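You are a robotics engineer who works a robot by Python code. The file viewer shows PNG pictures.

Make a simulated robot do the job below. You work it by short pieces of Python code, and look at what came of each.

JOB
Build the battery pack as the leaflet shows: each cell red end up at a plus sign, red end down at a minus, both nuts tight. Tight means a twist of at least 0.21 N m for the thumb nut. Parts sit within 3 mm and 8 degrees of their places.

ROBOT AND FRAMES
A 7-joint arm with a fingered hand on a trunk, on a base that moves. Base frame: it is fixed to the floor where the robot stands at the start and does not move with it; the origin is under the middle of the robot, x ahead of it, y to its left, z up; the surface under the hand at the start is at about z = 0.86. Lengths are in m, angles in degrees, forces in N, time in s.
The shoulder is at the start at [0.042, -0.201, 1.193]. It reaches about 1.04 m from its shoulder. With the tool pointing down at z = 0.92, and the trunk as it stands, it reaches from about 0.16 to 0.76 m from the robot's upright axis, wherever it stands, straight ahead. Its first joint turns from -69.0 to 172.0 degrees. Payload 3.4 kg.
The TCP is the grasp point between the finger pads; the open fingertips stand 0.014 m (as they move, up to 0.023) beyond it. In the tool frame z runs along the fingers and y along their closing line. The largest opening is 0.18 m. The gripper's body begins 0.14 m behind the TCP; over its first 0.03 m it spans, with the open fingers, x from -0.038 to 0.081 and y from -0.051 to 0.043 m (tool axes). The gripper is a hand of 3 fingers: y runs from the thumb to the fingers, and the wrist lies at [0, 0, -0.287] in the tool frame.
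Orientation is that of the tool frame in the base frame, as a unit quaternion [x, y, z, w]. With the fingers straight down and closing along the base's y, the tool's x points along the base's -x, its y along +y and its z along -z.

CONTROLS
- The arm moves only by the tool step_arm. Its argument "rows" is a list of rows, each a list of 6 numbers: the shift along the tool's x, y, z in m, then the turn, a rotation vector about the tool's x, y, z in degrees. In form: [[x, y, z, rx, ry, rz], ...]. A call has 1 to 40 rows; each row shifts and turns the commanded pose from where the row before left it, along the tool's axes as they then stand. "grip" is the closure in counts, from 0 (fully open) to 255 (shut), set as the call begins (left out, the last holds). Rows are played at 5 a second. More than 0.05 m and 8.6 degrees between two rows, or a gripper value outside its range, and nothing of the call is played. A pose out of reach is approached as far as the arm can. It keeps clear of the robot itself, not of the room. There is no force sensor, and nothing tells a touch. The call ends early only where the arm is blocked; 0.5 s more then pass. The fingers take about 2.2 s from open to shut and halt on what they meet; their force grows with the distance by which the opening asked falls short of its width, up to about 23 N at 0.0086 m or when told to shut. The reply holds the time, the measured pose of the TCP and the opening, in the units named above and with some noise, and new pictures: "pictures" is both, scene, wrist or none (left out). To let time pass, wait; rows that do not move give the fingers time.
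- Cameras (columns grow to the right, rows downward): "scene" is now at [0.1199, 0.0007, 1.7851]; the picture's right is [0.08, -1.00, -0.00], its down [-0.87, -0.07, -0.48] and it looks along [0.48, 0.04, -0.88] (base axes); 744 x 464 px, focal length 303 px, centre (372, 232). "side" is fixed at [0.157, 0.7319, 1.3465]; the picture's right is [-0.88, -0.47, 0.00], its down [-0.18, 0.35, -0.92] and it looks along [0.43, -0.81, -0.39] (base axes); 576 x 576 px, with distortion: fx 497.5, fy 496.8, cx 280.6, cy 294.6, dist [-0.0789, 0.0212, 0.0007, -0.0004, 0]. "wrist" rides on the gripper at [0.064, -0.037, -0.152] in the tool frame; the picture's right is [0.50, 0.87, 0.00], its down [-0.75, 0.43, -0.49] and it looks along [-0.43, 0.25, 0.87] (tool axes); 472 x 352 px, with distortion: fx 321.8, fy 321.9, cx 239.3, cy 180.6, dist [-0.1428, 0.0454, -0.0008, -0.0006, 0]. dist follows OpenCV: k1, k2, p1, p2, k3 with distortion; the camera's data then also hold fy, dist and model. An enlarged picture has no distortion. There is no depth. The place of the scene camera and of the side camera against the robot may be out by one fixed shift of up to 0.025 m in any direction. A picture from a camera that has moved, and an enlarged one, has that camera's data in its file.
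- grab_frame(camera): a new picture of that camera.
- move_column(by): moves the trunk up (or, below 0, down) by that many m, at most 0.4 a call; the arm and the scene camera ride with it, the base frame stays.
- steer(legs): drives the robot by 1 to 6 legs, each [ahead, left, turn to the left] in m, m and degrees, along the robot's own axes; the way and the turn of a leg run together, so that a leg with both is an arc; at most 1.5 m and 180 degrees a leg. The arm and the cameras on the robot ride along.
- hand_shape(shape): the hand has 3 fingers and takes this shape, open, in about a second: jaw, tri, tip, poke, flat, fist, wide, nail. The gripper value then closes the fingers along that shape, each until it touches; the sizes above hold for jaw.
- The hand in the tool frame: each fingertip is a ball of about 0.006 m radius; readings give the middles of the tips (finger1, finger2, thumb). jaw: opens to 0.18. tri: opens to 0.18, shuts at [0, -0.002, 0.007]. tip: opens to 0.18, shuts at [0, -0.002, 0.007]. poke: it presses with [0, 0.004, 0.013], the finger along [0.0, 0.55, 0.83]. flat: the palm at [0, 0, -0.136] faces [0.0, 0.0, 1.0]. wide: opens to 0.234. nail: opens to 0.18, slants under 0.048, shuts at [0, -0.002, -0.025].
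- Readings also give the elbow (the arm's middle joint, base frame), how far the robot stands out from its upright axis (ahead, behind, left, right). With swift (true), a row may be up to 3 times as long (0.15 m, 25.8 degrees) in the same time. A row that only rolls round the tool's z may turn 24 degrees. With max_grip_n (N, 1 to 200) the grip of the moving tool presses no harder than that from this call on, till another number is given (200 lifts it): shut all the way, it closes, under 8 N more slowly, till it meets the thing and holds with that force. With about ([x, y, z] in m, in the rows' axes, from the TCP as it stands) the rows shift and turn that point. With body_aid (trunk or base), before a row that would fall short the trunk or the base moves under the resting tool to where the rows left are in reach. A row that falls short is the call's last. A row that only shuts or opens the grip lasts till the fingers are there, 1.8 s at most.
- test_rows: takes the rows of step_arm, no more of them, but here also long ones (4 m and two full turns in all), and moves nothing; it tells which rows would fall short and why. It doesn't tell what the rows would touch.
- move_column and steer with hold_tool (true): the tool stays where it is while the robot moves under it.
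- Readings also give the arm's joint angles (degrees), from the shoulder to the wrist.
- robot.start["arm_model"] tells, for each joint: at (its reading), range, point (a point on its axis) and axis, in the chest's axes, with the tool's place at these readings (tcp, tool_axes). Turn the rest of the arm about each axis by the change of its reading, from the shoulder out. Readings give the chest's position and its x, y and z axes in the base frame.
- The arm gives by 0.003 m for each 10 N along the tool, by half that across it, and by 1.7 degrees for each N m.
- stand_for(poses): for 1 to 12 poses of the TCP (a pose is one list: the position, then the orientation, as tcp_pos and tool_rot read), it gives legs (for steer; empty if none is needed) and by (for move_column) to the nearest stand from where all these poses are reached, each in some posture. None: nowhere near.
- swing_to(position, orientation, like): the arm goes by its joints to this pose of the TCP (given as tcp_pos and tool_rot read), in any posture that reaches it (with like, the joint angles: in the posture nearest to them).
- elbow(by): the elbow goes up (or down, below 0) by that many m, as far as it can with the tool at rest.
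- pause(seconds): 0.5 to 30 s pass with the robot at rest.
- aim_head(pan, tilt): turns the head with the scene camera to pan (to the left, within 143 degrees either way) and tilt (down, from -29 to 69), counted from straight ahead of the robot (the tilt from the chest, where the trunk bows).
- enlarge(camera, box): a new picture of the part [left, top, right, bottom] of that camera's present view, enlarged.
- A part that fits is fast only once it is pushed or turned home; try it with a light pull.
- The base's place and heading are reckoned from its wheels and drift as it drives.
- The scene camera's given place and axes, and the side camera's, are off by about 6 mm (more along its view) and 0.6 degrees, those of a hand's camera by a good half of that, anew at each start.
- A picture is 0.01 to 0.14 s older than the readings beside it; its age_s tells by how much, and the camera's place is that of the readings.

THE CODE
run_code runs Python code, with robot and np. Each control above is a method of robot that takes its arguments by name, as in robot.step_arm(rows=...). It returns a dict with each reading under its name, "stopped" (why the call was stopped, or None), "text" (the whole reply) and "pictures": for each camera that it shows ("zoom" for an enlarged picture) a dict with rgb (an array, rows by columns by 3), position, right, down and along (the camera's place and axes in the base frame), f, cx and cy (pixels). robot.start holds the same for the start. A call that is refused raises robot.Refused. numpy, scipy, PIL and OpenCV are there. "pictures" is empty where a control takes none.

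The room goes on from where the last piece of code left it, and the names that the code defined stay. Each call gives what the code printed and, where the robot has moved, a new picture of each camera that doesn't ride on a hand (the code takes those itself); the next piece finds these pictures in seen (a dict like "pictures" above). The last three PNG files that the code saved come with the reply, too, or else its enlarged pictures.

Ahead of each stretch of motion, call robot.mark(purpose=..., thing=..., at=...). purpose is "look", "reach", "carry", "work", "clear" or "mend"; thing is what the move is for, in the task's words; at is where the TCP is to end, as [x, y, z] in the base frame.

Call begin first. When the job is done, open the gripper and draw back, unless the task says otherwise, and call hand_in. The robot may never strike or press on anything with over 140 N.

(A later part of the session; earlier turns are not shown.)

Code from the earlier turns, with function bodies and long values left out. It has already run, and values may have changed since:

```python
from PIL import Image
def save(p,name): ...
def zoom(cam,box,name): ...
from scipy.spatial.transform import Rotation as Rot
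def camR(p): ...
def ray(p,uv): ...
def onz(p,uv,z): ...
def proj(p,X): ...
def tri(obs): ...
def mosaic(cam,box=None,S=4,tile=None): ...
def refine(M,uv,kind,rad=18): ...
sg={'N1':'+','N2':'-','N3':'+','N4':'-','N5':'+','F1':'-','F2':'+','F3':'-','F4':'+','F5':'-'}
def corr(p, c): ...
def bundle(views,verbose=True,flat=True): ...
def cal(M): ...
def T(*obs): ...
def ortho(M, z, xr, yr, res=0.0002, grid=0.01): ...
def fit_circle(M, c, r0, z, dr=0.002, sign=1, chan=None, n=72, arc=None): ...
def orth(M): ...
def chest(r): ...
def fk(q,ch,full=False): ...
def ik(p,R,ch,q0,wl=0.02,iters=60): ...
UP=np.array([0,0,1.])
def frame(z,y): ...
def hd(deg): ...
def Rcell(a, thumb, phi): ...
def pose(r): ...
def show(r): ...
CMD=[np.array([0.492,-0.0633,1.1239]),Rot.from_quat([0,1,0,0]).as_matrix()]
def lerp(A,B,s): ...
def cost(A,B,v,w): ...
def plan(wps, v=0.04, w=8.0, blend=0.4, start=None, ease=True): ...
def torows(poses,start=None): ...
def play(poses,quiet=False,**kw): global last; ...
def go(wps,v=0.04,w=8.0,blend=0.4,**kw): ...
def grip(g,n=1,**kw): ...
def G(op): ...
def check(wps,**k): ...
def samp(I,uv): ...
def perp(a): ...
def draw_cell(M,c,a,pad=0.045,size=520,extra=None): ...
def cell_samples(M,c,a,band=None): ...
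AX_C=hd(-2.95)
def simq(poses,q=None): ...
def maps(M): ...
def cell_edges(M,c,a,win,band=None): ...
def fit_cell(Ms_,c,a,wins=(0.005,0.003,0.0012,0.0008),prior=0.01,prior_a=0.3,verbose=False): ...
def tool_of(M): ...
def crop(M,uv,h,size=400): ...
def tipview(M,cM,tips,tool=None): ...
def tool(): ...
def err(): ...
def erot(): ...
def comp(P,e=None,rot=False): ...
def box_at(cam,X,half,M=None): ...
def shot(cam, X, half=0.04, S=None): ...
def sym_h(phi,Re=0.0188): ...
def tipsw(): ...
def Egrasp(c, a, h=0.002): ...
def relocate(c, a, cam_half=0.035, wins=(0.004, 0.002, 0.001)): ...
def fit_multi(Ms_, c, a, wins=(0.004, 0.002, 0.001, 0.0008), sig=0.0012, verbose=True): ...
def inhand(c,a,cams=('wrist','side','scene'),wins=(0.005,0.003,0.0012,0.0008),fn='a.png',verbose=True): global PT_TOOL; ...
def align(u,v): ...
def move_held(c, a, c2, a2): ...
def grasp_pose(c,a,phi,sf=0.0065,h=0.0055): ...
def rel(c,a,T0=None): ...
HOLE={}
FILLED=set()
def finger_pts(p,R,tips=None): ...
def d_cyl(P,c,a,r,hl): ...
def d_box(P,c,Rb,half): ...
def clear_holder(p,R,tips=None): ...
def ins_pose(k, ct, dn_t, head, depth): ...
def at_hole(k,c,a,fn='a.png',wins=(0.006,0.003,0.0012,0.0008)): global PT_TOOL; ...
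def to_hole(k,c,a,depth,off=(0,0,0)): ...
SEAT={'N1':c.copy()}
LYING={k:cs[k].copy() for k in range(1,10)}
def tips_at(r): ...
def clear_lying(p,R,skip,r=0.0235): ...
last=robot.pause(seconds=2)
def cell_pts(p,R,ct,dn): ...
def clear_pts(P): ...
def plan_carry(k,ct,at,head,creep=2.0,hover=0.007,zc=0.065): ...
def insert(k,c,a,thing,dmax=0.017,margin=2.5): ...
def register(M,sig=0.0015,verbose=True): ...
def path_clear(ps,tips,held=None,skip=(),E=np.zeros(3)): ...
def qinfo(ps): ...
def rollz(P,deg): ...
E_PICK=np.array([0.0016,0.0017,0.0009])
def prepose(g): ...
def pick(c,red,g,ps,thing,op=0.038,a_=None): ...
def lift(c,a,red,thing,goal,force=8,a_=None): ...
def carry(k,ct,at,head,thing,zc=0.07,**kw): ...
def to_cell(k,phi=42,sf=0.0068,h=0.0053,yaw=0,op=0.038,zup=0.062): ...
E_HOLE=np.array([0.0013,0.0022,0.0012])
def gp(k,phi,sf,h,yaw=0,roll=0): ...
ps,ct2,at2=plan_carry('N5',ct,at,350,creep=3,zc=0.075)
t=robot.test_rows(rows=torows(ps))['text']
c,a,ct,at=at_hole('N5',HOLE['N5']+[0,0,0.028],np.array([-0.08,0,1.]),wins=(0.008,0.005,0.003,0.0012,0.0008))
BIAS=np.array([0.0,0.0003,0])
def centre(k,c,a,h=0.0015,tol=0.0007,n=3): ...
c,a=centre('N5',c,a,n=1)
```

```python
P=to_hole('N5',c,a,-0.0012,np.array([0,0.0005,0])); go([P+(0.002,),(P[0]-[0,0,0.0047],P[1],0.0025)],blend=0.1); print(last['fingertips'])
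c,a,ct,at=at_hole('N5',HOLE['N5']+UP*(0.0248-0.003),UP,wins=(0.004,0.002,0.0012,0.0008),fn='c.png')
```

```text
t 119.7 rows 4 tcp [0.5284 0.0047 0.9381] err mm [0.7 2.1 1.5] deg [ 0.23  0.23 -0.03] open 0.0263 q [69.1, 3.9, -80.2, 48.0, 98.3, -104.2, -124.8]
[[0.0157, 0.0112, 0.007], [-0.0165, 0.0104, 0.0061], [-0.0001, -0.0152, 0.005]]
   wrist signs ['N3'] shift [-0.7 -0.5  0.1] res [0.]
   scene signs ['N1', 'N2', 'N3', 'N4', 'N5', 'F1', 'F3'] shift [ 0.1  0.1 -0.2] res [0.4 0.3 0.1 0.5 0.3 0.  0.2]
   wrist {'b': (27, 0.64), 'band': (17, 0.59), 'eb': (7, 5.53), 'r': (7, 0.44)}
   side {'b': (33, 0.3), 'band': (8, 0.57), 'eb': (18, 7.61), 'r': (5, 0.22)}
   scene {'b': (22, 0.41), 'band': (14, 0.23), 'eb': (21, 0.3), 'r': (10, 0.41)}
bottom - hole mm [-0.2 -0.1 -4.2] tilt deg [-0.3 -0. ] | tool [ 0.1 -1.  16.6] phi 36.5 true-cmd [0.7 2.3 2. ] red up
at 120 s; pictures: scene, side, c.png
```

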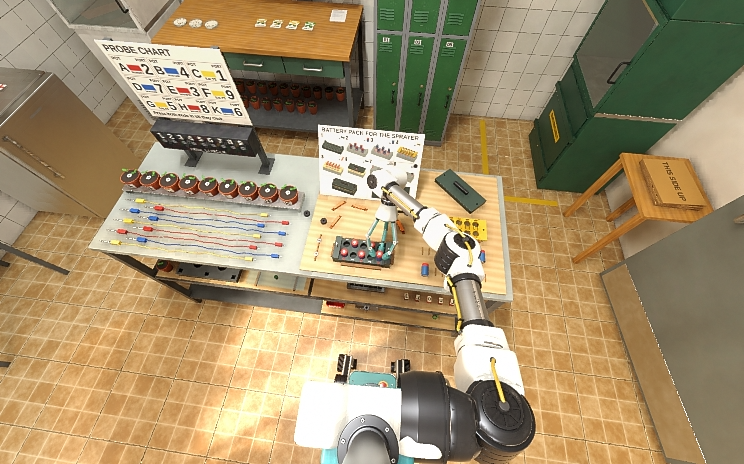

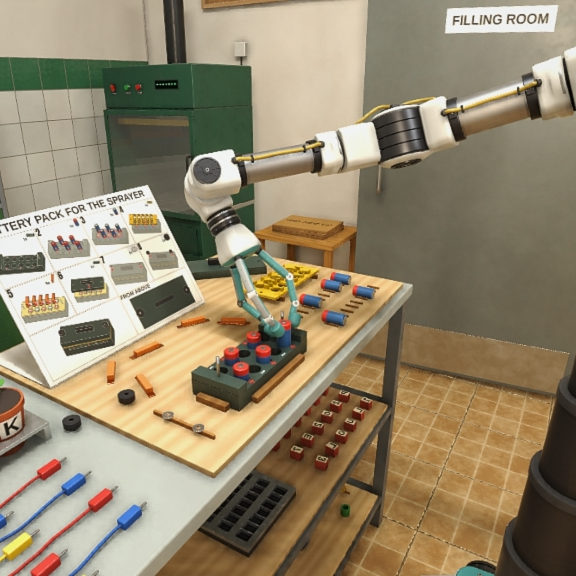

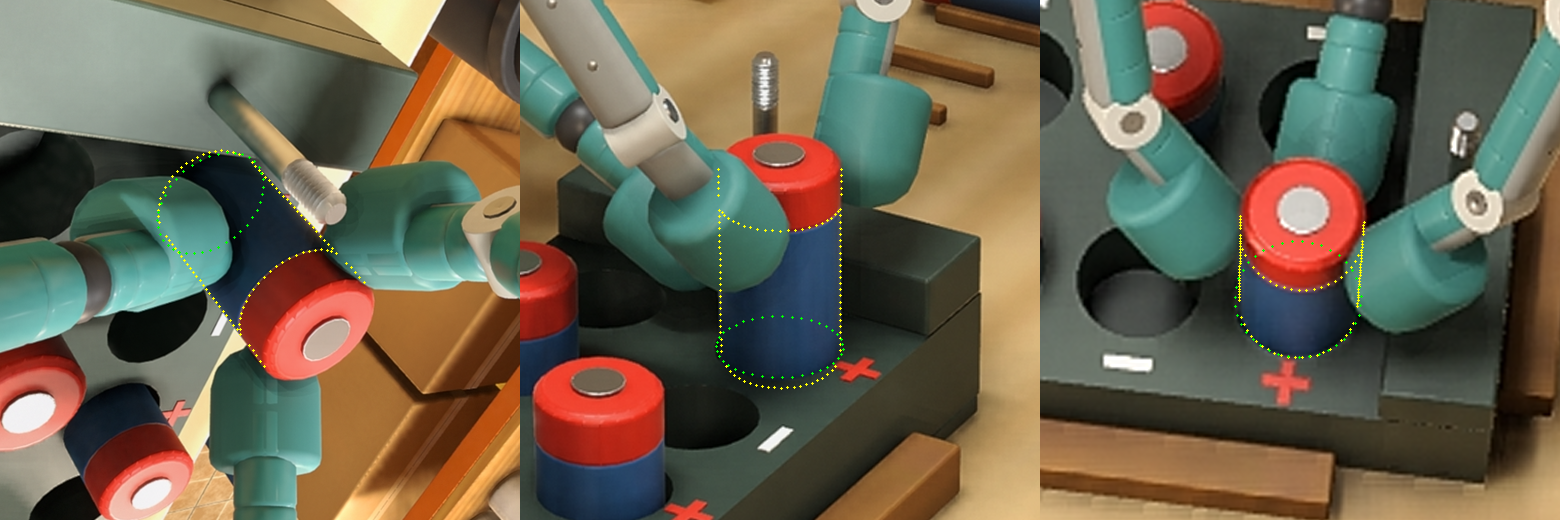

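```python
def max_depth(k,c,a,dmax=0.017,margin=2.0,ropen=0.0225):
    depth=dmax; e=PT_TOOL[0]-CMD[0]
    while True:
        P=to_hole(k,c,a,depth); cl=min(min(clear_holder(P[0]+e,P[1],t).values()) for t in (None,tips_at(ropen)))
        if cl>margin or depth<0.0065: break
        depth-=0.0005
    print('depth',round(depth*1000,1),clear_holder(P[0]+e,P[1]),clear_holder(P[0]+e,P[1],tips_at(ropen))); return depth
def finish(k,c,a,thing,op=0.034,margin=2.0):
    s=np.sign(a[2]); depth=max_depth(k,c,a,margin=margin); now=0.0248-(c[2]-HOLE[k][2])
    robot.mark(purpose='carry',thing=thing,at=(CMD[0]-[0,0,depth-now]).tolist())
    if depth>now+0.001: go([(CMD[0]-[0,0,depth-now],CMD[1])],v=0.005,quiet=True)
    robot.mark(purpose='clear',thing=thing,at=(CMD[0]+[0,0,0.05]).tolist())
    grip(G(op))
    c,a,ct,at=at_hole(k,HOLE[k]+UP*(0.0248-0.0255),UP*s,wins=(0.006,0.004,0.002,0.0012,0.0008))
    FILLED.add(k); SEAT[k]=c.copy()
finish('N5',c,a,'fifth cell (red end up)')
```

```text
depth 11.5 {'deck': np.float64(8.0), 'shR': np.float64(8.3), 'studR': np.float64(14.5)} {'deck': np.float64(2.1), 'shR': np.float64(6.8), 'studR': np.float64(15.8)}
t 121.9 rows 1 tcp [0.527  0.0039 0.9304] err mm [-0.7  1.3  1.2] deg [ 0.23  0.23 -0.03] open 0.0329 q [68.7, 3.2, -80.4, 46.4, 97.7, -103.8, -125.9]
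   wrist signs ['N3', 'N4'] shift [-0.9 -1.   1.7] res [0.3 9.4]
   scene signs ['N1', 'N2', 'N3', 'N4', 'N5', 'F1', 'F3'] shift [ 0.2  0.1 -0.2] res [0.1 0.2 0.4 0.2 0.4 0.6 0.4]
   wrist {'b': (18, 1.19), 'band': (20, 0.57), 'r': (10, 0.59)}
   side {'b': (16, 0.89), 'band': (13, 0.21), 'r': (5, 0.15)}
   scene {'b': (24, 3.21), 'band': (16, 0.27), 'r': (10, 0.61)}
bottom - hole mm [ -0.4   0.  -25.8] tilt deg [0.3 0.3] | tool [-1.4 -7.8 30. ] phi 36.9 true-cmd [2.7 0.5 2.6] red up
at 122 s; pictures: scene, side, a.png
```

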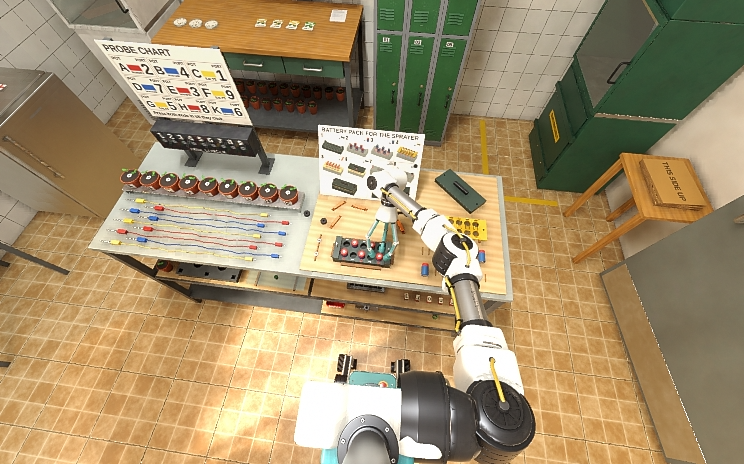

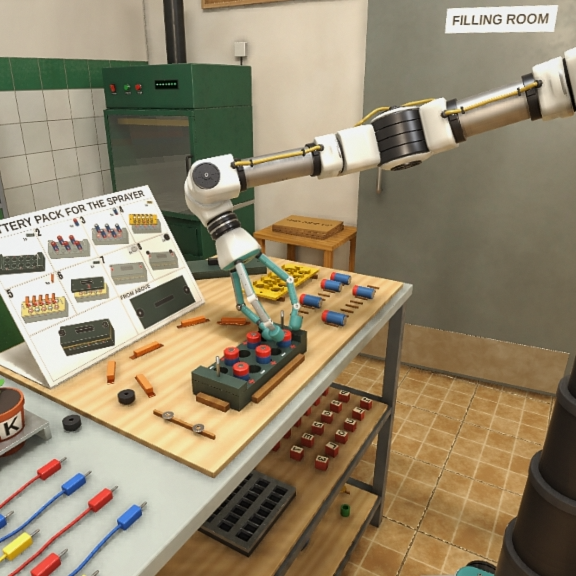

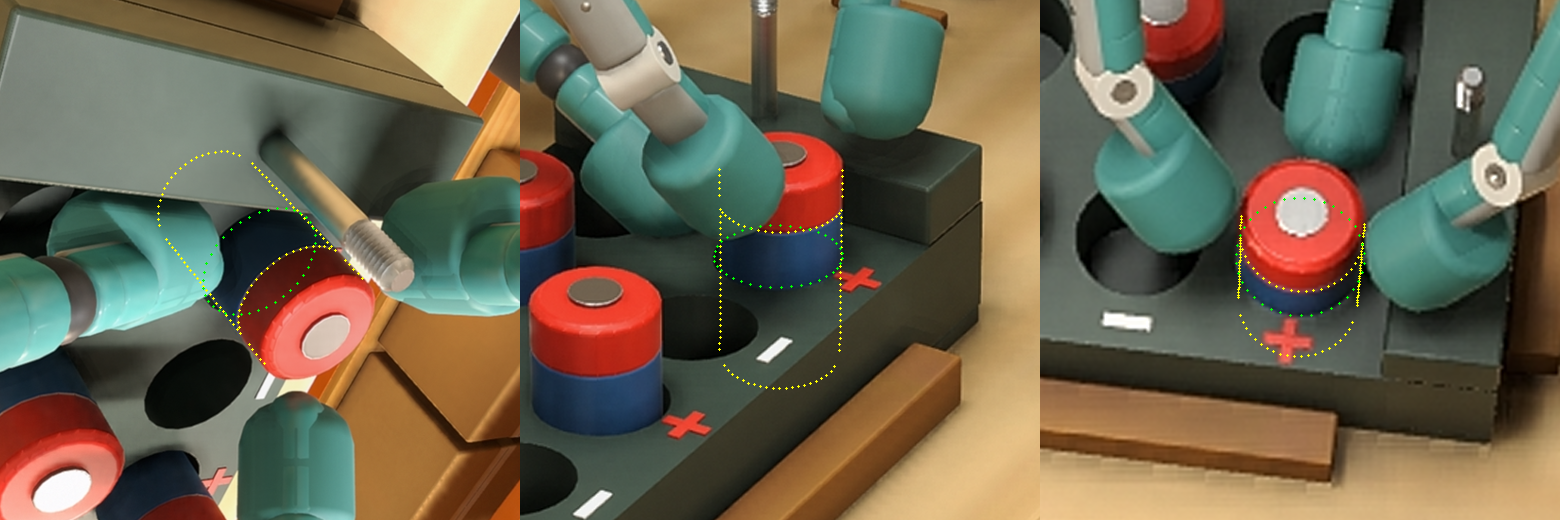

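```python
ctT=np.array([0.0002,-0.0019,0.0202]); dnT=np.array([0,-np.sin(np.radians(25)),np.cos(np.radians(25))]); tipsT=[[0.0159,0.0086,0.0072],[-0.016,0.0093,0.007],[0,-0.0155,0.0063]]
keep=set(FILLED)
for k in ('F1','F3','F5','N2','N4'):
    out=[]
    for head in range(160,381,15):
        d=0.017
        while d>0:
            P=ins_pose(k,ctT,dnT,head,d)
            if min(min(clear_holder(*P,t).values()) for t in (tipsT,tips_at(0.0225)))>1: break
            d-=0.001
        q,e,m=ik(*P,chest(last),[45,20,-58,95,65,-85,240-head],wl=0.003,iters=25)
        out.append('%d:%d%s'%(head,round(d*1000),'' if e<1e-3 and m>4 else '!'))
    print(k,' '.join(out)); FILLED.add(k)
FILLED=keep
```

```text
F1 160:0 175:0 190:0 205:12 220:1 235:0 250:0 265:0 280:0 295:0 310:17 325:17 340:17! 355:11! 370:5!
F3 160:0 175:0 190:0 205:10 220:12 235:0 250:0 265:0 280:0 295:0 310:13 325:10 340:10 355:10 370:10!
F5 160:0 175:0 190:0 205:10 220:0 235:0 250:6 265:6 280:6 295:6 310:7 325:3 340:2 355:10 370:14
N2 160:10 175:10 190:10 205:10 220:12 235:0 250:0 265:0 280:0 295:0 310:4 325:4 340:0 355:0 370:0
N4 160:10 175:10 190:10 205:10 220:12 235:0 250:0 265:0 280:0 295:0 310:4 325:4 340:0 355:0 370:0
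at 122 s; pictures: none, as the robot has not moved
```

```python
g,ps=to_cell(6,sf=0.0065,zup=0.065)
t=robot.test_rows(rows=torows(ps))['text']; print(t); assert 'every row' in t
c,a,rr=pick(LYING[6],False,g,ps,'sixth cell (red end down)')
assert 3.3<rr[:2,0].mean()<7.5 and rr[:2,2].mean()<-5.3
c,a,ct,at=lift(c,a,False,'sixth cell (red end down)','F1'); del LYING[6]
for head in (312,322):
    ps,ct2,at2=plan_carry('F1',ct,at,head,creep=3,zc=0.075); print(robot.test_rows(rows=torows(ps))['text'],clear_holder(*ins_pose('F1',ct2,at2*np.sign(at2[2]),head,0.014),tips_at(0.0225)))
```

```text
{'rows': 14, 'elbow': np.float64(138.0), 'q6': np.float64(-105.0), 'q7': np.float64(-69.0), 'ikerr': np.float64(0.0)} {'studR': 7.1, 6: 8.6, 'N5': 22.3, 'shR': 32.8} at grasp {2: 65.0, 'deck': 96.1, 'shR': 97.0, 9: 104.3}
every row is in reach
fingertips at the last pose, as now bent (base frame): [[0.452, -0.192, 0.887], [0.455, -0.152, 0.888], [0.476, -0.173, 0.913]]
t 125.5 rows 14 tcp [ 0.4558 -0.1725  0.9023] err mm [0.3 0.7 2.9] deg [0.23 0.09 0.04] open 0.0381 q [48.1, 54.0, -114.0, 127.3, -19.0, -78.5, -68.8]
cell world [ 0.492  -0.1735  0.8864] [ 0.9989 -0.0474  0.0001] | tool [  0.1 -11.2  36. ] [-0.0026 -0.6705  0.7419] phi 42.1 | cam shift [-0.1  1.1 -0.2] true-cmd [2.4 1.5 2.8]
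t 126.5 rows 4 tcp [ 0.4734 -0.1725  0.8939] err mm [0.4 1.5 2.7] deg [0.23 0.09 0.04] open 0.0383 q [48.7, 53.2, -113.1, 124.4, -17.7, -76.2, -68.8]
cell world [ 0.492  -0.1733  0.8864] [ 0.9989 -0.0467 -0.0025] | tool [-0.1 -5.8 17.5] [-0.0006 -0.6698  0.7426] phi 42.0 | cam shift [0.8 0.4 0.5] true-cmd [2.2 1.4 2.7]
[[  4.5 -21.5  -6.1  22.4]
 [  5.   21.3  -6.7  22.3]
 [ 30.2  -0.4  22.6  22.6]] tool-goal [ 0.1 -0.2  0.6]
t 127.6 rows 1 tcp [ 0.4734 -0.1726  0.8938] err mm [0.4 1.4 2.6] deg [0.23 0.09 0.04] open 0.0263 q [48.6, 53.2, -113.1, 124.4, -17.7, -76.1, -68.8]
[[0.0161, 0.0091, 0.007], [-0.0164, 0.0091, 0.0072], [-0.0009, -0.0184, 0.0068]]
cell world [ 0.4919 -0.1743  0.8864] [ 0.9991 -0.0412 -0.0049] | tool [ 0.5 -5.8 17.4] [-0.0061 -0.6677  0.7444] phi 41.9 | cam shift [ 0.7 -0.   0.5] true-cmd [2.1 0.9 2.5]
[[  6.7 -15.5  -4.3  16.1]
 [  7.   17.   -4.2  17.5]
 [ 25.    1.3  16.4  16.5]]
t 129.0 rows 4 tcp [ 0.4734 -0.1722  0.9123] err mm [0.4 1.8 1.1] deg [0.35 0.26 0.18] open 0.0245 q [49.7, 54.2, -112.4, 127.2, -16.2, -77.3, -70.4]
[[0.0162, 0.0088, 0.0063], [-0.0164, 0.0091, 0.0072], [0.0002, -0.014, 0.0062]]
cell world [ 0.4928 -0.1743  0.9006] [ 0.9603 -0.0532 -0.2738] | tool [ 0.7 -2.7 20.2] [ 0.0068 -0.4436  0.8962] phi 26.3 | cam shift [-0.   0.8  0.3] true-cmd [3.1 1.1 1. ]
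[[  7.1 -15.6  -4.2  16.2]
 [  7.5  17.   -4.7  17.6]
 [ 17.    0.4  16.4  16.4]]
rows 15 elbow max 134.0 q6 -91.0 q7 -76.0 ikerr 0.0 clear {'studR': -1.8, 'deck': 6.8, 'F2': 7.7, 'shL': 8.2}
every row is in reach
fingertips at the last pose, as now bent (base frame): [[0.555, 0.132, 0.953], [0.578, 0.153, 0.954], [0.581, 0.127, 0.945]] {'F2': np.float64(5.4), 'N1': np.float64(8.6), 'shL': np.float64(8.8)}
rows 14 elbow max 134.0 q6 -92.0 q7 -89.0 ikerr 0.0 clear {'studR': 0.9, 'deck': 6.8, 'F2': 7.7, 'shL': 8.2}
every row is in reach
fingertips at the last pose, as now bent (base frame): [[0.556, 0.13, 0.953], [0.576, 0.155, 0.953], [0.583, 0.129, 0.945]] {'shL': np.float64(8.6), 'F2': np.float64(9.1), 'deck': np.float64(9.1)}
at 129 s; pictures: scene, side, a.png
```

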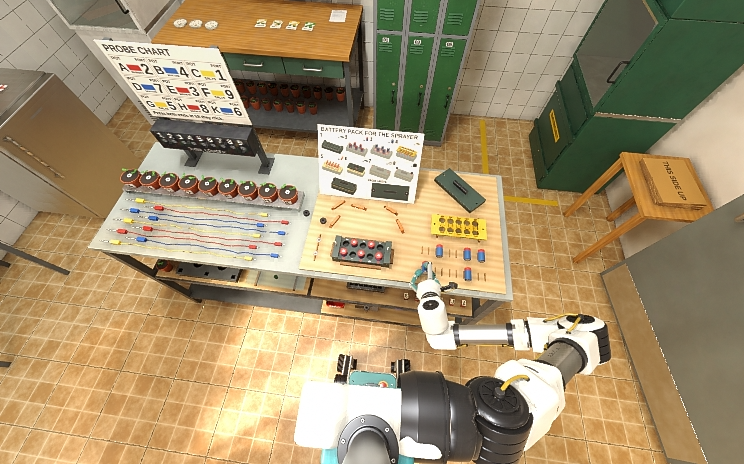

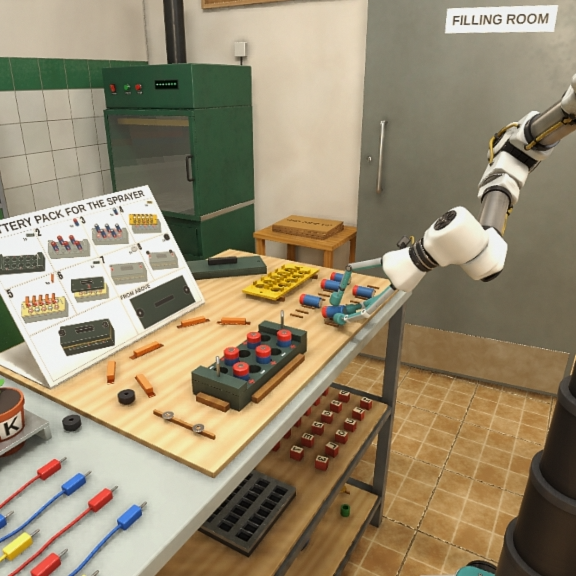

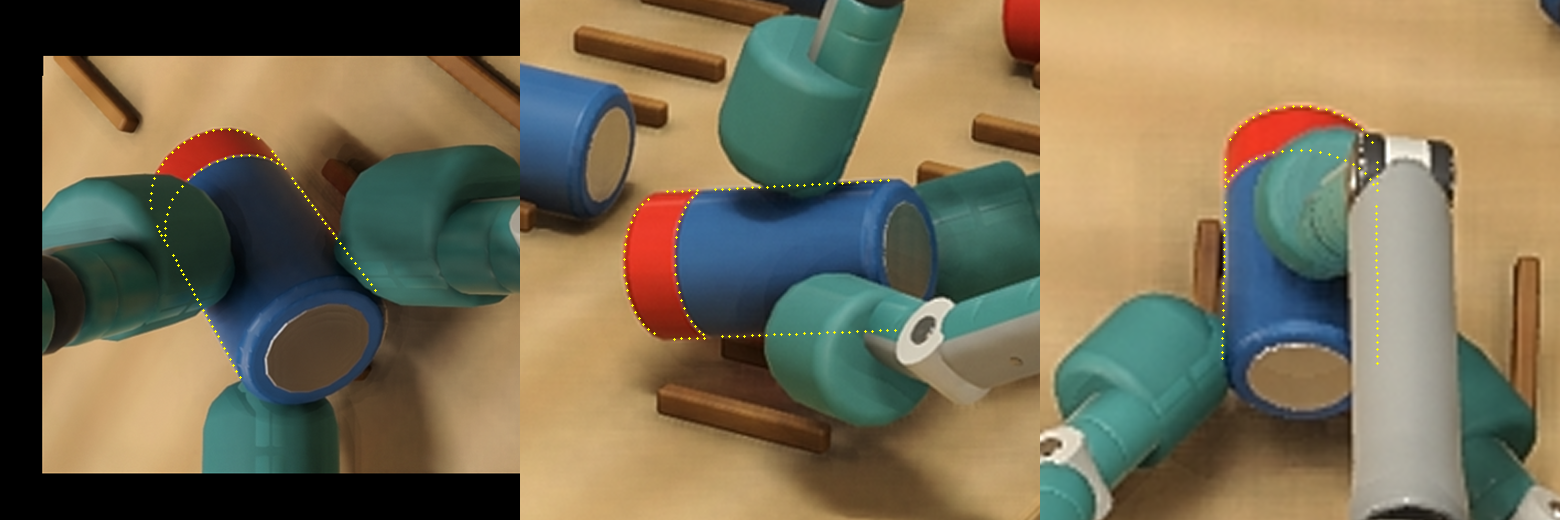

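```python
def plan_carry(k,ct,at,head,creep=3.0,hover=0.006,zc=0.07):
    dn=at*np.sign(at[2]); Rc=Rot.from_rotvec([-np.radians(creep),0,0]).as_matrix(); piv=np.array([0,0.009,0.007])
    dn2=Rc@dn; ct2=piv+Rc@(ct-piv)
    hov=ins_pose(k,ct2,dn2,head,-hover); hov=(hov[0]-E_HOLE,hov[1])
    for z1 in (0.975,0.99,1.005,1.02,1.035):
        w1=lerp(tuple(CMD),hov,0.12); w1=(np.array([w1[0][0],w1[0][1],z1]),w1[1])
        w2=(hov[0]+[0,-0.002,zc],hov[1])
        ps=plan([w1,w2,hov+(0.02,)],blend=0.42); o={}
        fine=[lerp(ps[i],ps[i+1],s) for i in range(len(ps)-1) for s in (0.33,0.66,1)]
        for p,R in fine:
            for P in (cell_pts(p+E_HOLE,R,ct2,dn2),finger_pts(p+E_HOLE,R)):
                for kk,v in clear_pts(P).items(): o[kk]=min(o.get(kk,9),v)
        if o['studR']>0.012: break
    print(qinfo(ps),'z1',z1,'clear',{kk:round(float(v)*1000,1) for kk,v in sorted(o.items(),key=lambda x:x[1])[:4]})
    assert min(o.values())>0.004
    return ps,ct2,dn2*np.sign(at[2])
def enter(k,c,a,thing):
    s=np.sign(a[2]); off=lambda c,a:c-a*s*0.0248-HOLE[k]-BIAS
    c,a=centre(k,c,a,n=1); b=off(c,a); assert np.hypot(b[0],b[1])<0.003 and b[2]>-0.001
    P=to_hole(k,c,a,-max(0.001,b[2]-0.0005),BIAS); P=(P[0]+np.append(b[:2],0)*0.2,P[1])
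    go([P+(0.002,),(P[0]-[0,0,max(0.001,b[2]-0.0005)+0.004],P[1],0.003)],blend=0.1,quiet=True)
    c,a,ct,at=at_hole(k,HOLE[k]+UP*(0.0248-0.004),UP*s,wins=(0.004,0.002,0.0012,0.0008),fn='b.png'); b=off(c,a)
    if b[2]>-0.0025 or abs(a[2])<np.cos(np.radians(2.5)): print('NOT IN',last['fingertips']); return c,a,False
    finish(k,c,a,thing); return c,a,True
c,a,ct,at=carry('F1',ct,at,320,'sixth cell (red end down)')
c,a,ok=enter('F1',c,a,'sixth cell (red end down)')
```

```text
{'rows': 15, 'elbow': np.float64(138.0), 'q6': np.float64(-93.0), 'q7': np.float64(-86.0), 'ikerr': np.float64(0.0)} z1 1.02 clear {'deck': 5.8, 'F2': 7.6, 'shL': 8.2, 'N1': 18.1}
t 132.5 rows 15 tcp [0.5756 0.1359 0.955 ] err mm [1.1 2.  1.6] deg [0.11 0.13 0.13] open 0.024 q [67.4, 1.1, -73.6, 59.6, 85.9, -88.9, -85.1]
[[0.0162, 0.0088, 0.0063], [-0.0164, 0.0091, 0.0072], [0.0007, -0.0149, 0.006]]
   wrist signs ['N2', 'F2'] shift [-1.2  0.9 -0.6] res [0.8 0.8]
   scene signs ['N1', 'N2', 'N3', 'N4', 'N5', 'F3', 'F5'] shift [ 0.1  0.1 -0.1] res [0.4 0.3 0.3 0.4 0.4 0.9 0.3]
   wrist {'b': (17, 0.54), 'band': (12, 0.13), 'er': (9, 3.03), 'r': (2, 0.06)}
   side {'b': (20, 0.45), 'band': (15, 0.29), 'er': (16, 1.68), 'r': (5, 1.33)}
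   scene {'b': (38, 0.4), 'band': (5, 0.89), 'er': (10, 1.06)}
bottom - hole mm [-0.1  0.   6.5] tilt deg [-0.4  0.8] | tool [ 0.8 -1.9 20.7] phi 22.8 true-cmd [1.6 1.9 1.5] red down
   wrist signs ['N2', 'F2'] shift [-1.9  0.4 -0.6] res [0.8 0.9]
   scene signs ['N1', 'N2', 'N3', 'N4', 'N5', 'F3', 'F5'] shift [-0.  0. -0.] res [0.2 0.7 0.4 0.3 0.2 0.9 0.3]
   wrist {'b': (22, 0.43), 'band': (12, 0.27), 'er': (7, 3.15), 'r': (2, 0.28)}
   side {'b': (21, 0.76), 'band': (14, 0.19), 'er': (8, 1.5), 'r': (7, 0.15)}
   scene {'b': (38, 0.42), 'band': (5, 0.82), 'er': (8, 2.42)}
bottom - hole mm [-0.4  0.4 -0. ] tilt deg [-0.4 -0.4] | tool [ 0.7 -1.9 20.6] phi 22.7 true-cmd [ 1.3  2.2 -0. ] red down
   wrist signs ['N2', 'F2'] shift [-0.3 -0.  -1.1] res [0.4 0.5]
   scene signs ['N1', 'N2', 'N3', 'N4', 'N5', 'F3', 'F5'] shift [ 0.   0.1 -0.1] res [0.1 0.1 0.1 0.5 0.3 0.8 0.1]
   wrist {'b': (21, 0.45), 'band': (12, 0.66), 'er': (5, 3.67), 'r': (1, 0.89)}
   side {'b': (19, 0.82), 'band': (14, 0.18), 'er': (6, 1.33), 'r': (5, 0.4)}
   scene {'b': (38, 0.41), 'band': (4, 1.33), 'er': (9, 0.59)}
bottom - hole mm [-0.6  0.6 -1.7] tilt deg [-0.6  1.2] | tool [ 0.7 -1.8 20.7] phi 21.6 true-cmd [1.1 1.9 2.3] red down
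NOT IN [[0.0162, 0.0088, 0.0063], [-0.0164, 0.0091, 0.0072], [0.0007, -0.0149, 0.006]]
at 134 s; pictures: scene, side, c.png, b.png
```

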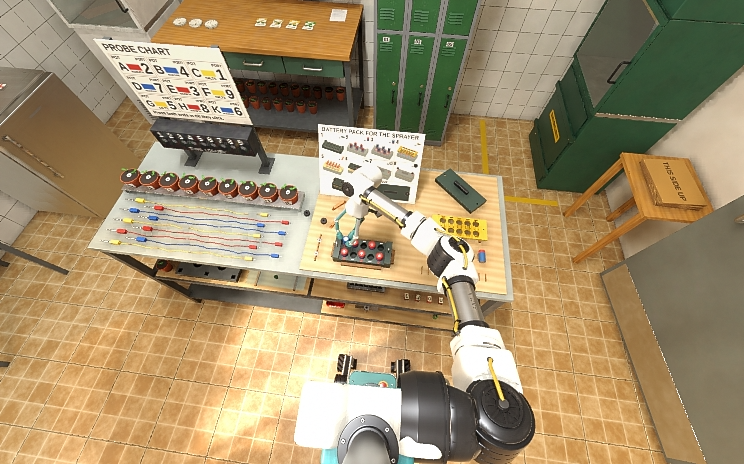

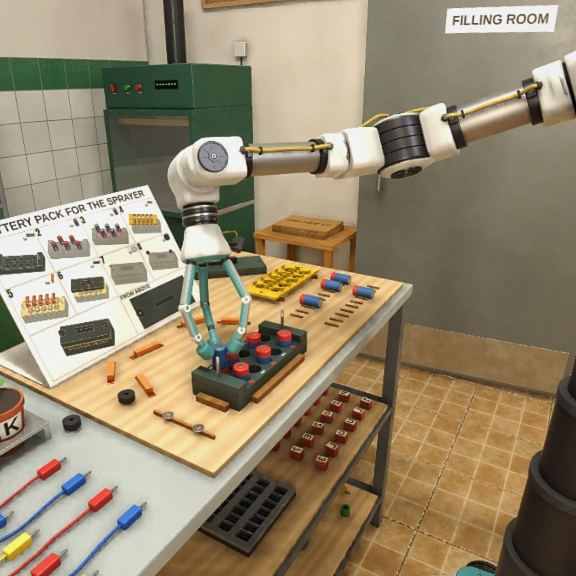

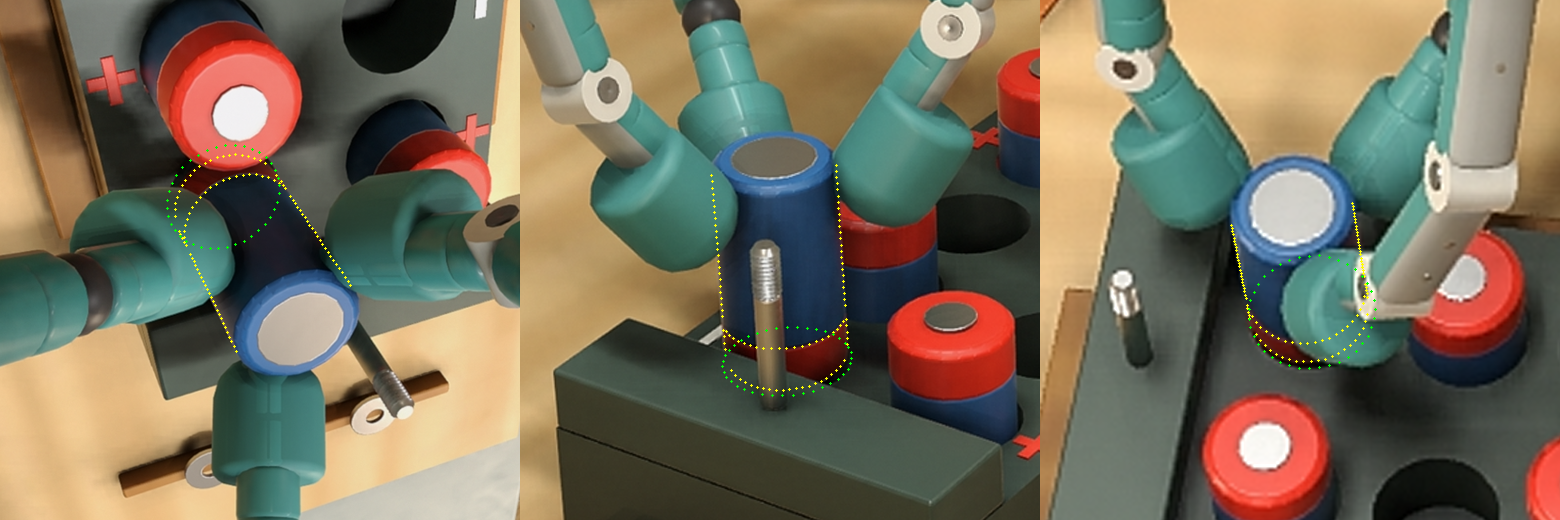

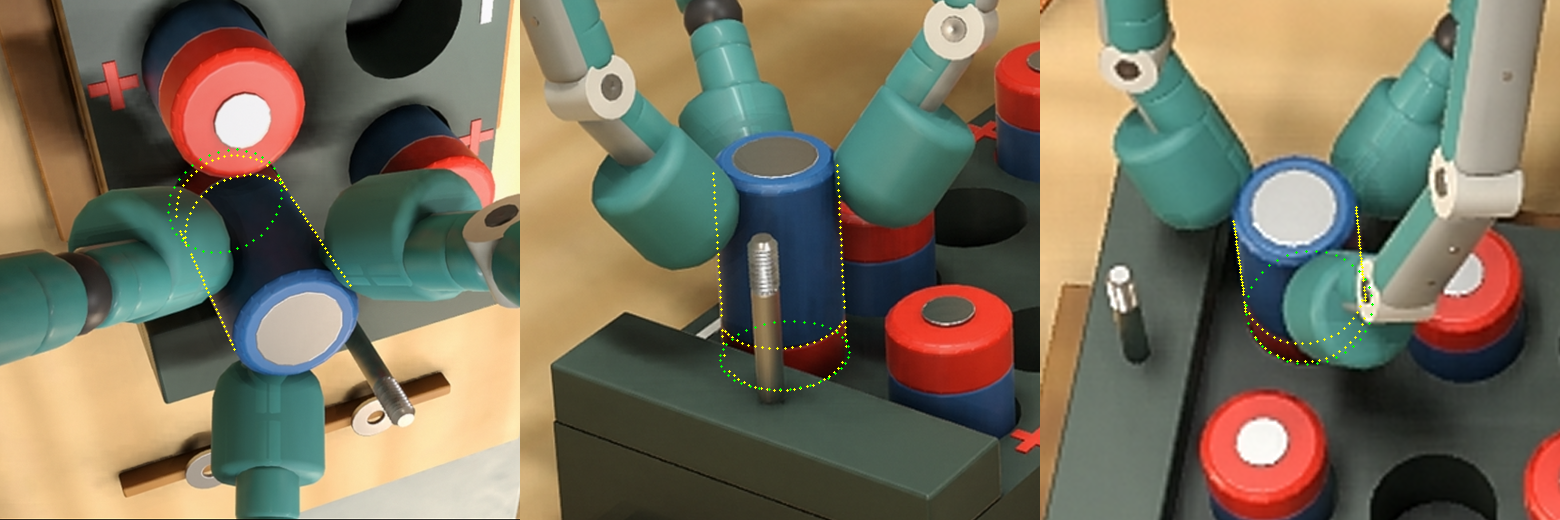

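```python
go([(CMD[0]+[0.0004,-0.0003,-0.005],CMD[1])],v=0.003); print(last['fingertips'])
c,a,ct,at=at_hole('F1',HOLE['F1']+UP*(0.0248-0.006),-UP,wins=(0.004,0.002,0.0012,0.0008),fn='b.png')
b=c+a*0.0248-HOLE['F1']
if b[2]<-0.0045 and abs(a[2])>0.999: finish('F1',c,a,'sixth cell (red end down)')
```

```text
t 135.2 rows 2 tcp [0.5751 0.1368 0.9407] err mm [0.5 2.8 1.1] deg [0.39 0.11 0.2 ] open 0.0232 q [66.4, 1.0, -74.2, 59.4, 84.5, -87.5, -85.5]
[[0.0162, 0.0088, 0.0063], [-0.0164, 0.0091, 0.0072], [0.0007, -0.0149, 0.006]]
   wrist signs ['N2', 'F2'] shift [-0.4  0.7 -1.7] res [0.5 0.6]
   scene signs ['N1', 'N2', 'N3', 'N4', 'N5', 'F3', 'F5'] shift [ 0.  -0.  -0.2] res [0.2 0.3 0.4 0.3 0.6 0.9 0.4]
   wrist {'b': (23, 0.48), 'band': (5, 2.13), 'er': (6, 2.56)}
   side {'b': (23, 0.81), 'band': (6, 0.21), 'r': (3, 2.43)}
   scene {'b': (39, 0.5), 'er': (4, 1.44)}
bottom - hole mm [ 0.6  0.3 -7.5] tilt deg [-0.6  0.2] | tool [ 0.8 -1.8 20.6] phi 22.3 true-cmd [1.9 2.3 1.4] red down
depth 17.0 {'shL': np.float64(5.3), 'F2': np.float64(7.9), 'deck': np.float64(10.2)} {'shL': np.float64(5.4), 'deck': np.float64(6.4), 'F2': np.float64(8.9)}
t 137.2 rows 1 tcp [0.5757 0.1355 0.932 ] err mm [1.1 1.5 1.9] deg [0.39 0.11 0.2 ] open 0.0327 q [66.5, 0.8, -75.8, 58.4, 85.3, -86.1, -86.2]
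   wrist signs ['N1', 'F2'] shift [-0.5 -0.4  0.5] res [0.3 7.9]
   scene signs ['N1', 'N2', 'N3', 'N4', 'N5', 'F3', 'F5'] shift [ 0.1  0.1 -0.2] res [0.4 0.2 0.3 0.5 0.4 0.8 0.2]
   wrist {'b': (21, 1.44), 'er': (3, 4.57)}
   side {'b': (12, 1.52)}
   scene {'b': (22, 1.41), 'er': (4, 0.52)}
bottom - hole mm [ -3.4  -2.  -38.5] tilt deg [-4.  -3.4] | tool [ 2.6 -8.4 41.4] phi 22.7 true-cmd [1.8 1.5 1.5] red down
at 137 s; pictures: scene, side, b.png, a.png
```

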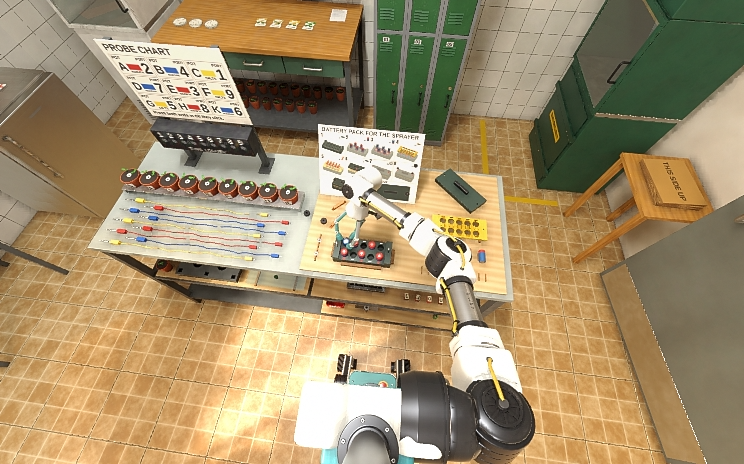

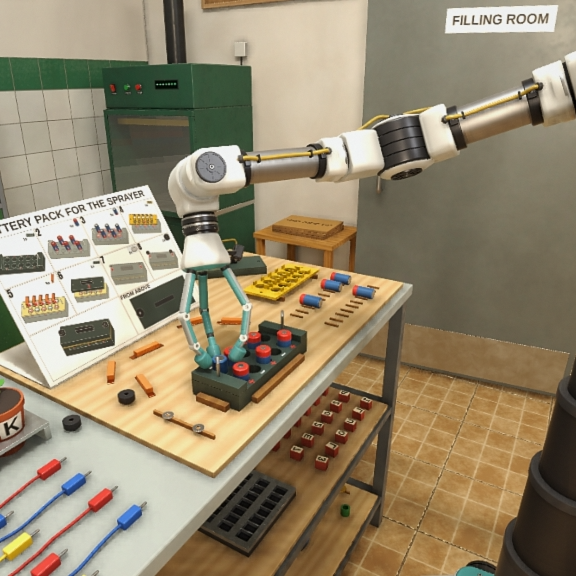

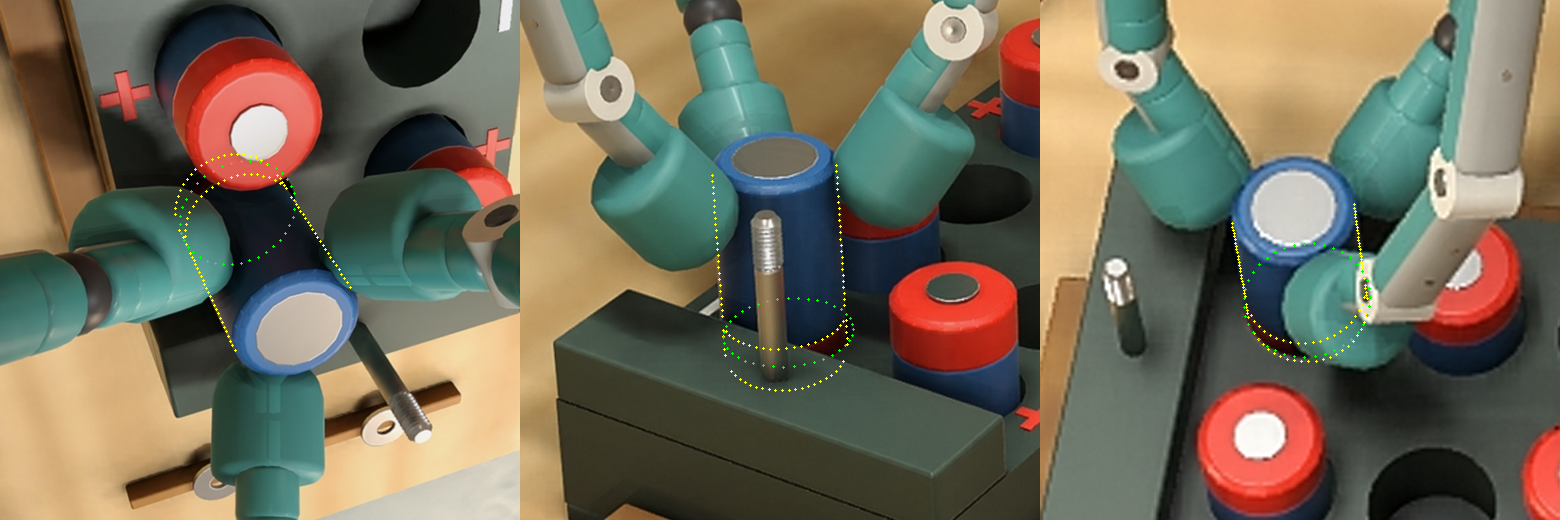

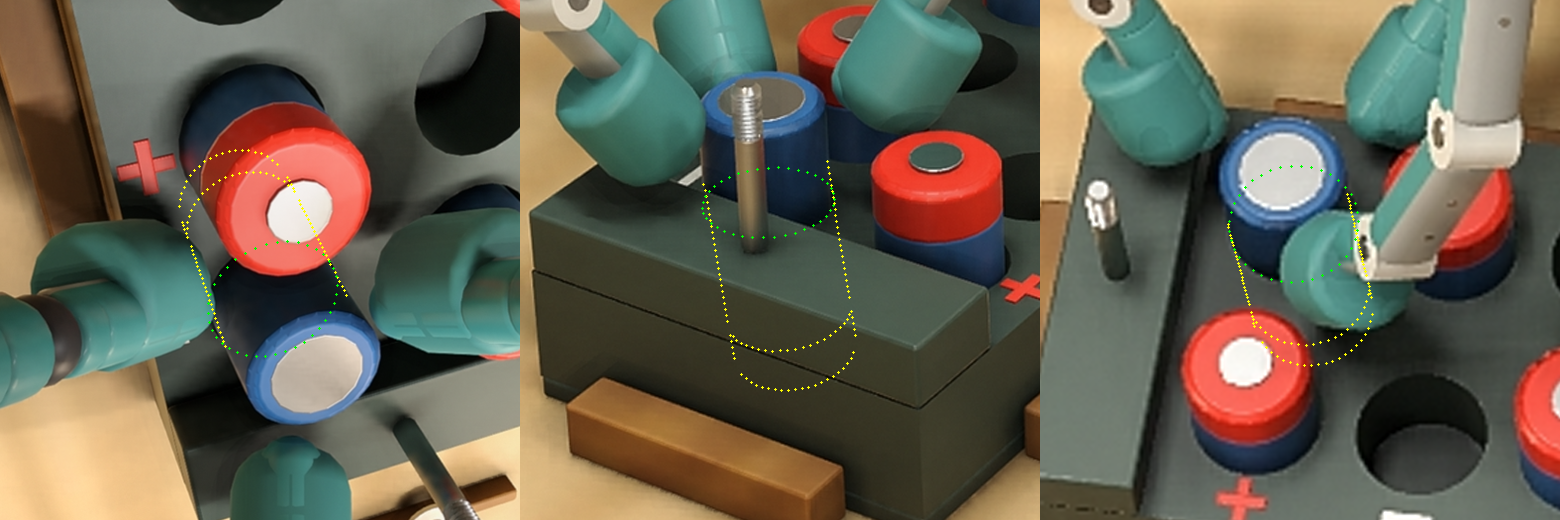

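```python
def top_check(k,fn='a.png',cams=('wrist','side','scene')):
    X=HOLE[k]+[0,0,0.0235]; Ms_=[register(cal(shot(cam,X,0.06)),verbose=False)[0] for cam in cams]; obs=[]; ims=[]
    r0=0.0052 if sg[k]=='+' else 0.0094
    for M in Ms_:
        try:
            cc,r,e=fit_circle(M,X,r0,X[2],dr=0.0025,sign=1,chan=(lambda I:I[...,0]-I[...,1]) if sg[k]=='+' else (lambda I:I[...,2]-I[...,0]))
            if abs(r-r0)<0.001 and e<0.25: obs.append((M,proj(M,np.append(cc,X[2]))[0]))
        except Exception as ex_: pass
        th=np.linspace(0,2*np.pi,40); ims.append(draw_cell(M,X-[0,0,0.0245],UP*(1 if sg[k]=='+' else -1),pad=0.05,size=400,extra=X+r0*np.stack([np.cos(th),np.sin(th),0*th],1)))
    if fn: Image.fromarray(np.hstack(ims)).save(fn)
    if len(obs)>=2:
        P,e=tri(obs); print(k,'top disc - hole mm',np.round((P-HOLE[k])*1000,1),[o[0]['cam'] for o in obs],np.round(np.array(e)*1000,1)); return P
    print(k,'disc seen in',len(obs),'views')
def finish(k,c,a,thing,op=0.034,margin=2.0):
    s=np.sign(a[2]); depth=max_depth(k,c,a,margin=margin); now=0.0248-(c[2]-HOLE[k][2])
    robot.mark(purpose='carry',thing=thing,at=(CMD[0]-[0,0,depth-now]).tolist())
    if depth>now+0.001: go([(CMD[0]-[0,0,depth-now],CMD[1])],v=0.005,quiet=True)
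    robot.mark(purpose='clear',thing=thing,at=(CMD[0]+[0,0,0.05]).tolist())
    grip(G(op)); FILLED.add(k); SEAT[k]=top_check(k)
top_check('F1','b.png'); top_check('N1',None)
def to_cell(k,phi=42,sf=0.0066,h=0.0056,zup=0.062):
    c=LYING[k]; g=grasp_pose(c,AX_C,phi,sf,h); pre=prepose(g)
    for zu,zm in ((0.06,0.965),(0.075,0.975),(0.09,0.985),(0.105,0.995)):
        up=(CMD[0]+[0,0,zu],CMD[1],0.03)
        m=lerp(up,pre,0.85); m=(np.array([pre[0][0]-0.008,m[0][1],zm]),m[1])
        ps=plan([up,m,pre+(0.025,)],blend=0.45)
        fine=[lerp(ps[i],ps[i+1],s) for i in range(1,len(ps)-1) for s in (0.33,0.66,1)]
        o=path_clear(fine,tips_at(0.0255),E=E_PICK)
        if o.get('studR',99)>12: break
    print(qinfo(ps),zu,o); assert min(o.values())>4
    t=robot.test_rows(rows=torows(ps))['text']; assert 'every row' in t,t
    return g,ps
def fetch(k,hole,thing):
    g,ps=to_cell(k); c,a,rr=pick(LYING[k],False,g,ps,thing)
    assert 3.0<rr[:2,0].mean()<8 and rr[:2,2].mean()<-5.3
    out=lift(c,a,False,thing,hole); del LYING[k]; return out
c,a,ct,at=fetch(9,'F3','seventh cell (red end down)')
```

```text
F1 top disc - hole mm [-0.1  0.6 24.7] ['wrist', 'side', 'scene'] [0.1 0.1 0.1]
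N1 top disc - hole mm [ 0.5  0.6 24.4] ['side', 'scene'] [0. 0.]
{'rows': 18, 'elbow': np.float64(139.0), 'q6': np.float64(-89.0), 'q7': np.float64(-64.0), 'ikerr': np.float64(0.0)} 0.06 {9: 8.3, 'studR': 13.1, 'F2': 25.8, 'studL': 31.1}
t 141.4 rows 18 tcp [ 0.4457 -0.3376  0.8986] err mm [-1.6  0.5  0.1] deg [0.35 0.12 0.18] open 0.0369 q [36.3, 78.5, -100.9, 122.9, -28.9, -51.2, -65.7]
cell world [ 0.4836 -0.3385  0.8863] [ 0.9989 -0.0466  0.0013] | tool [ -0.3 -14.4  34.5] [-0.0037 -0.6719  0.7406] phi 42.2 | cam shift [0.3 1.  0.1] true-cmd [1.1 1.  0.3]
t 142.8 rows 4 tcp [ 0.4649 -0.3377  0.8927] err mm [-0.7  0.9  0.9] deg [0.35 0.26 0.18] open 0.0365 q [38.9, 76.4, -102.0, 120.3, -27.0, -50.3, -66.2]
cell world [ 0.4836 -0.3387  0.8862] [ 0.9988 -0.0487 -0.0039] | tool [ 1.2 -6.7 17.1] [-0.0033 -0.6703  0.742 ] phi 42.1 | cam shift [-0.1  0.2 -1. ] true-cmd [1.  1.9 1. ]
[[  4.6 -20.7  -7.7  22.1]
 [  3.3  22.4  -6.8  23.5]
 [ 30.3   0.9  20.   20. ]] tool-goal [-0.3  0.7  0.5]
t 144.0 rows 1 tcp [ 0.4653 -0.338   0.8926] err mm [-0.3  0.6  0.8] deg [0.31 0.16 0.07] open 0.0257 q [38.9, 76.4, -102.0, 120.3, -27.0, -50.3, -66.1]
[[0.0175, 0.009, 0.0065], [-0.0166, 0.009, 0.0071], [-0.0002, -0.0186, 0.007]]
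cell world [ 0.4833 -0.3384  0.886 ] [ 0.9989 -0.0472 -0.0036] | tool [ 0.6 -6.1 17. ] [-0.0057 -0.6696  0.7427] phi 42.0 | cam shift [-0.4  0.1 -0.8] true-cmd [1.1 1.5 1.1]
[[  6.5 -16.8  -4.3  17.4]
 [  7.2  17.3  -4.5  17.9]
 [ 25.5   0.7  16.   16. ]]
t 145.4 rows 4 tcp [ 0.4656 -0.3364  0.913 ] err mm [-0.   2.2  1.2] deg [0.35 0.26 0.18] open 0.0243 q [40.0, 78.1, -101.3, 123.2, -24.6, -50.6, -68.6]
[[0.0164, 0.0097, 0.007], [-0.0166, 0.009, 0.0071], [-0.0003, -0.0153, 0.0061]]
cell world [ 0.4857 -0.3378  0.9006] [ 0.9613 -0.0305 -0.2739] | tool [-0.3 -3.1 20.6] [-0.0174 -0.4454  0.8952] phi 26.5 | cam shift [-0.3  0.2 -0.3] true-cmd [2.8 1.2 0.4]
[[  6.3 -16.4  -5.6  17.3]
 [  7.3  16.6  -4.6  17.3]
 [ 16.9  -0.1  17.4  17.4]]
at 145 s; pictures: scene, side, b.png, a.png
```

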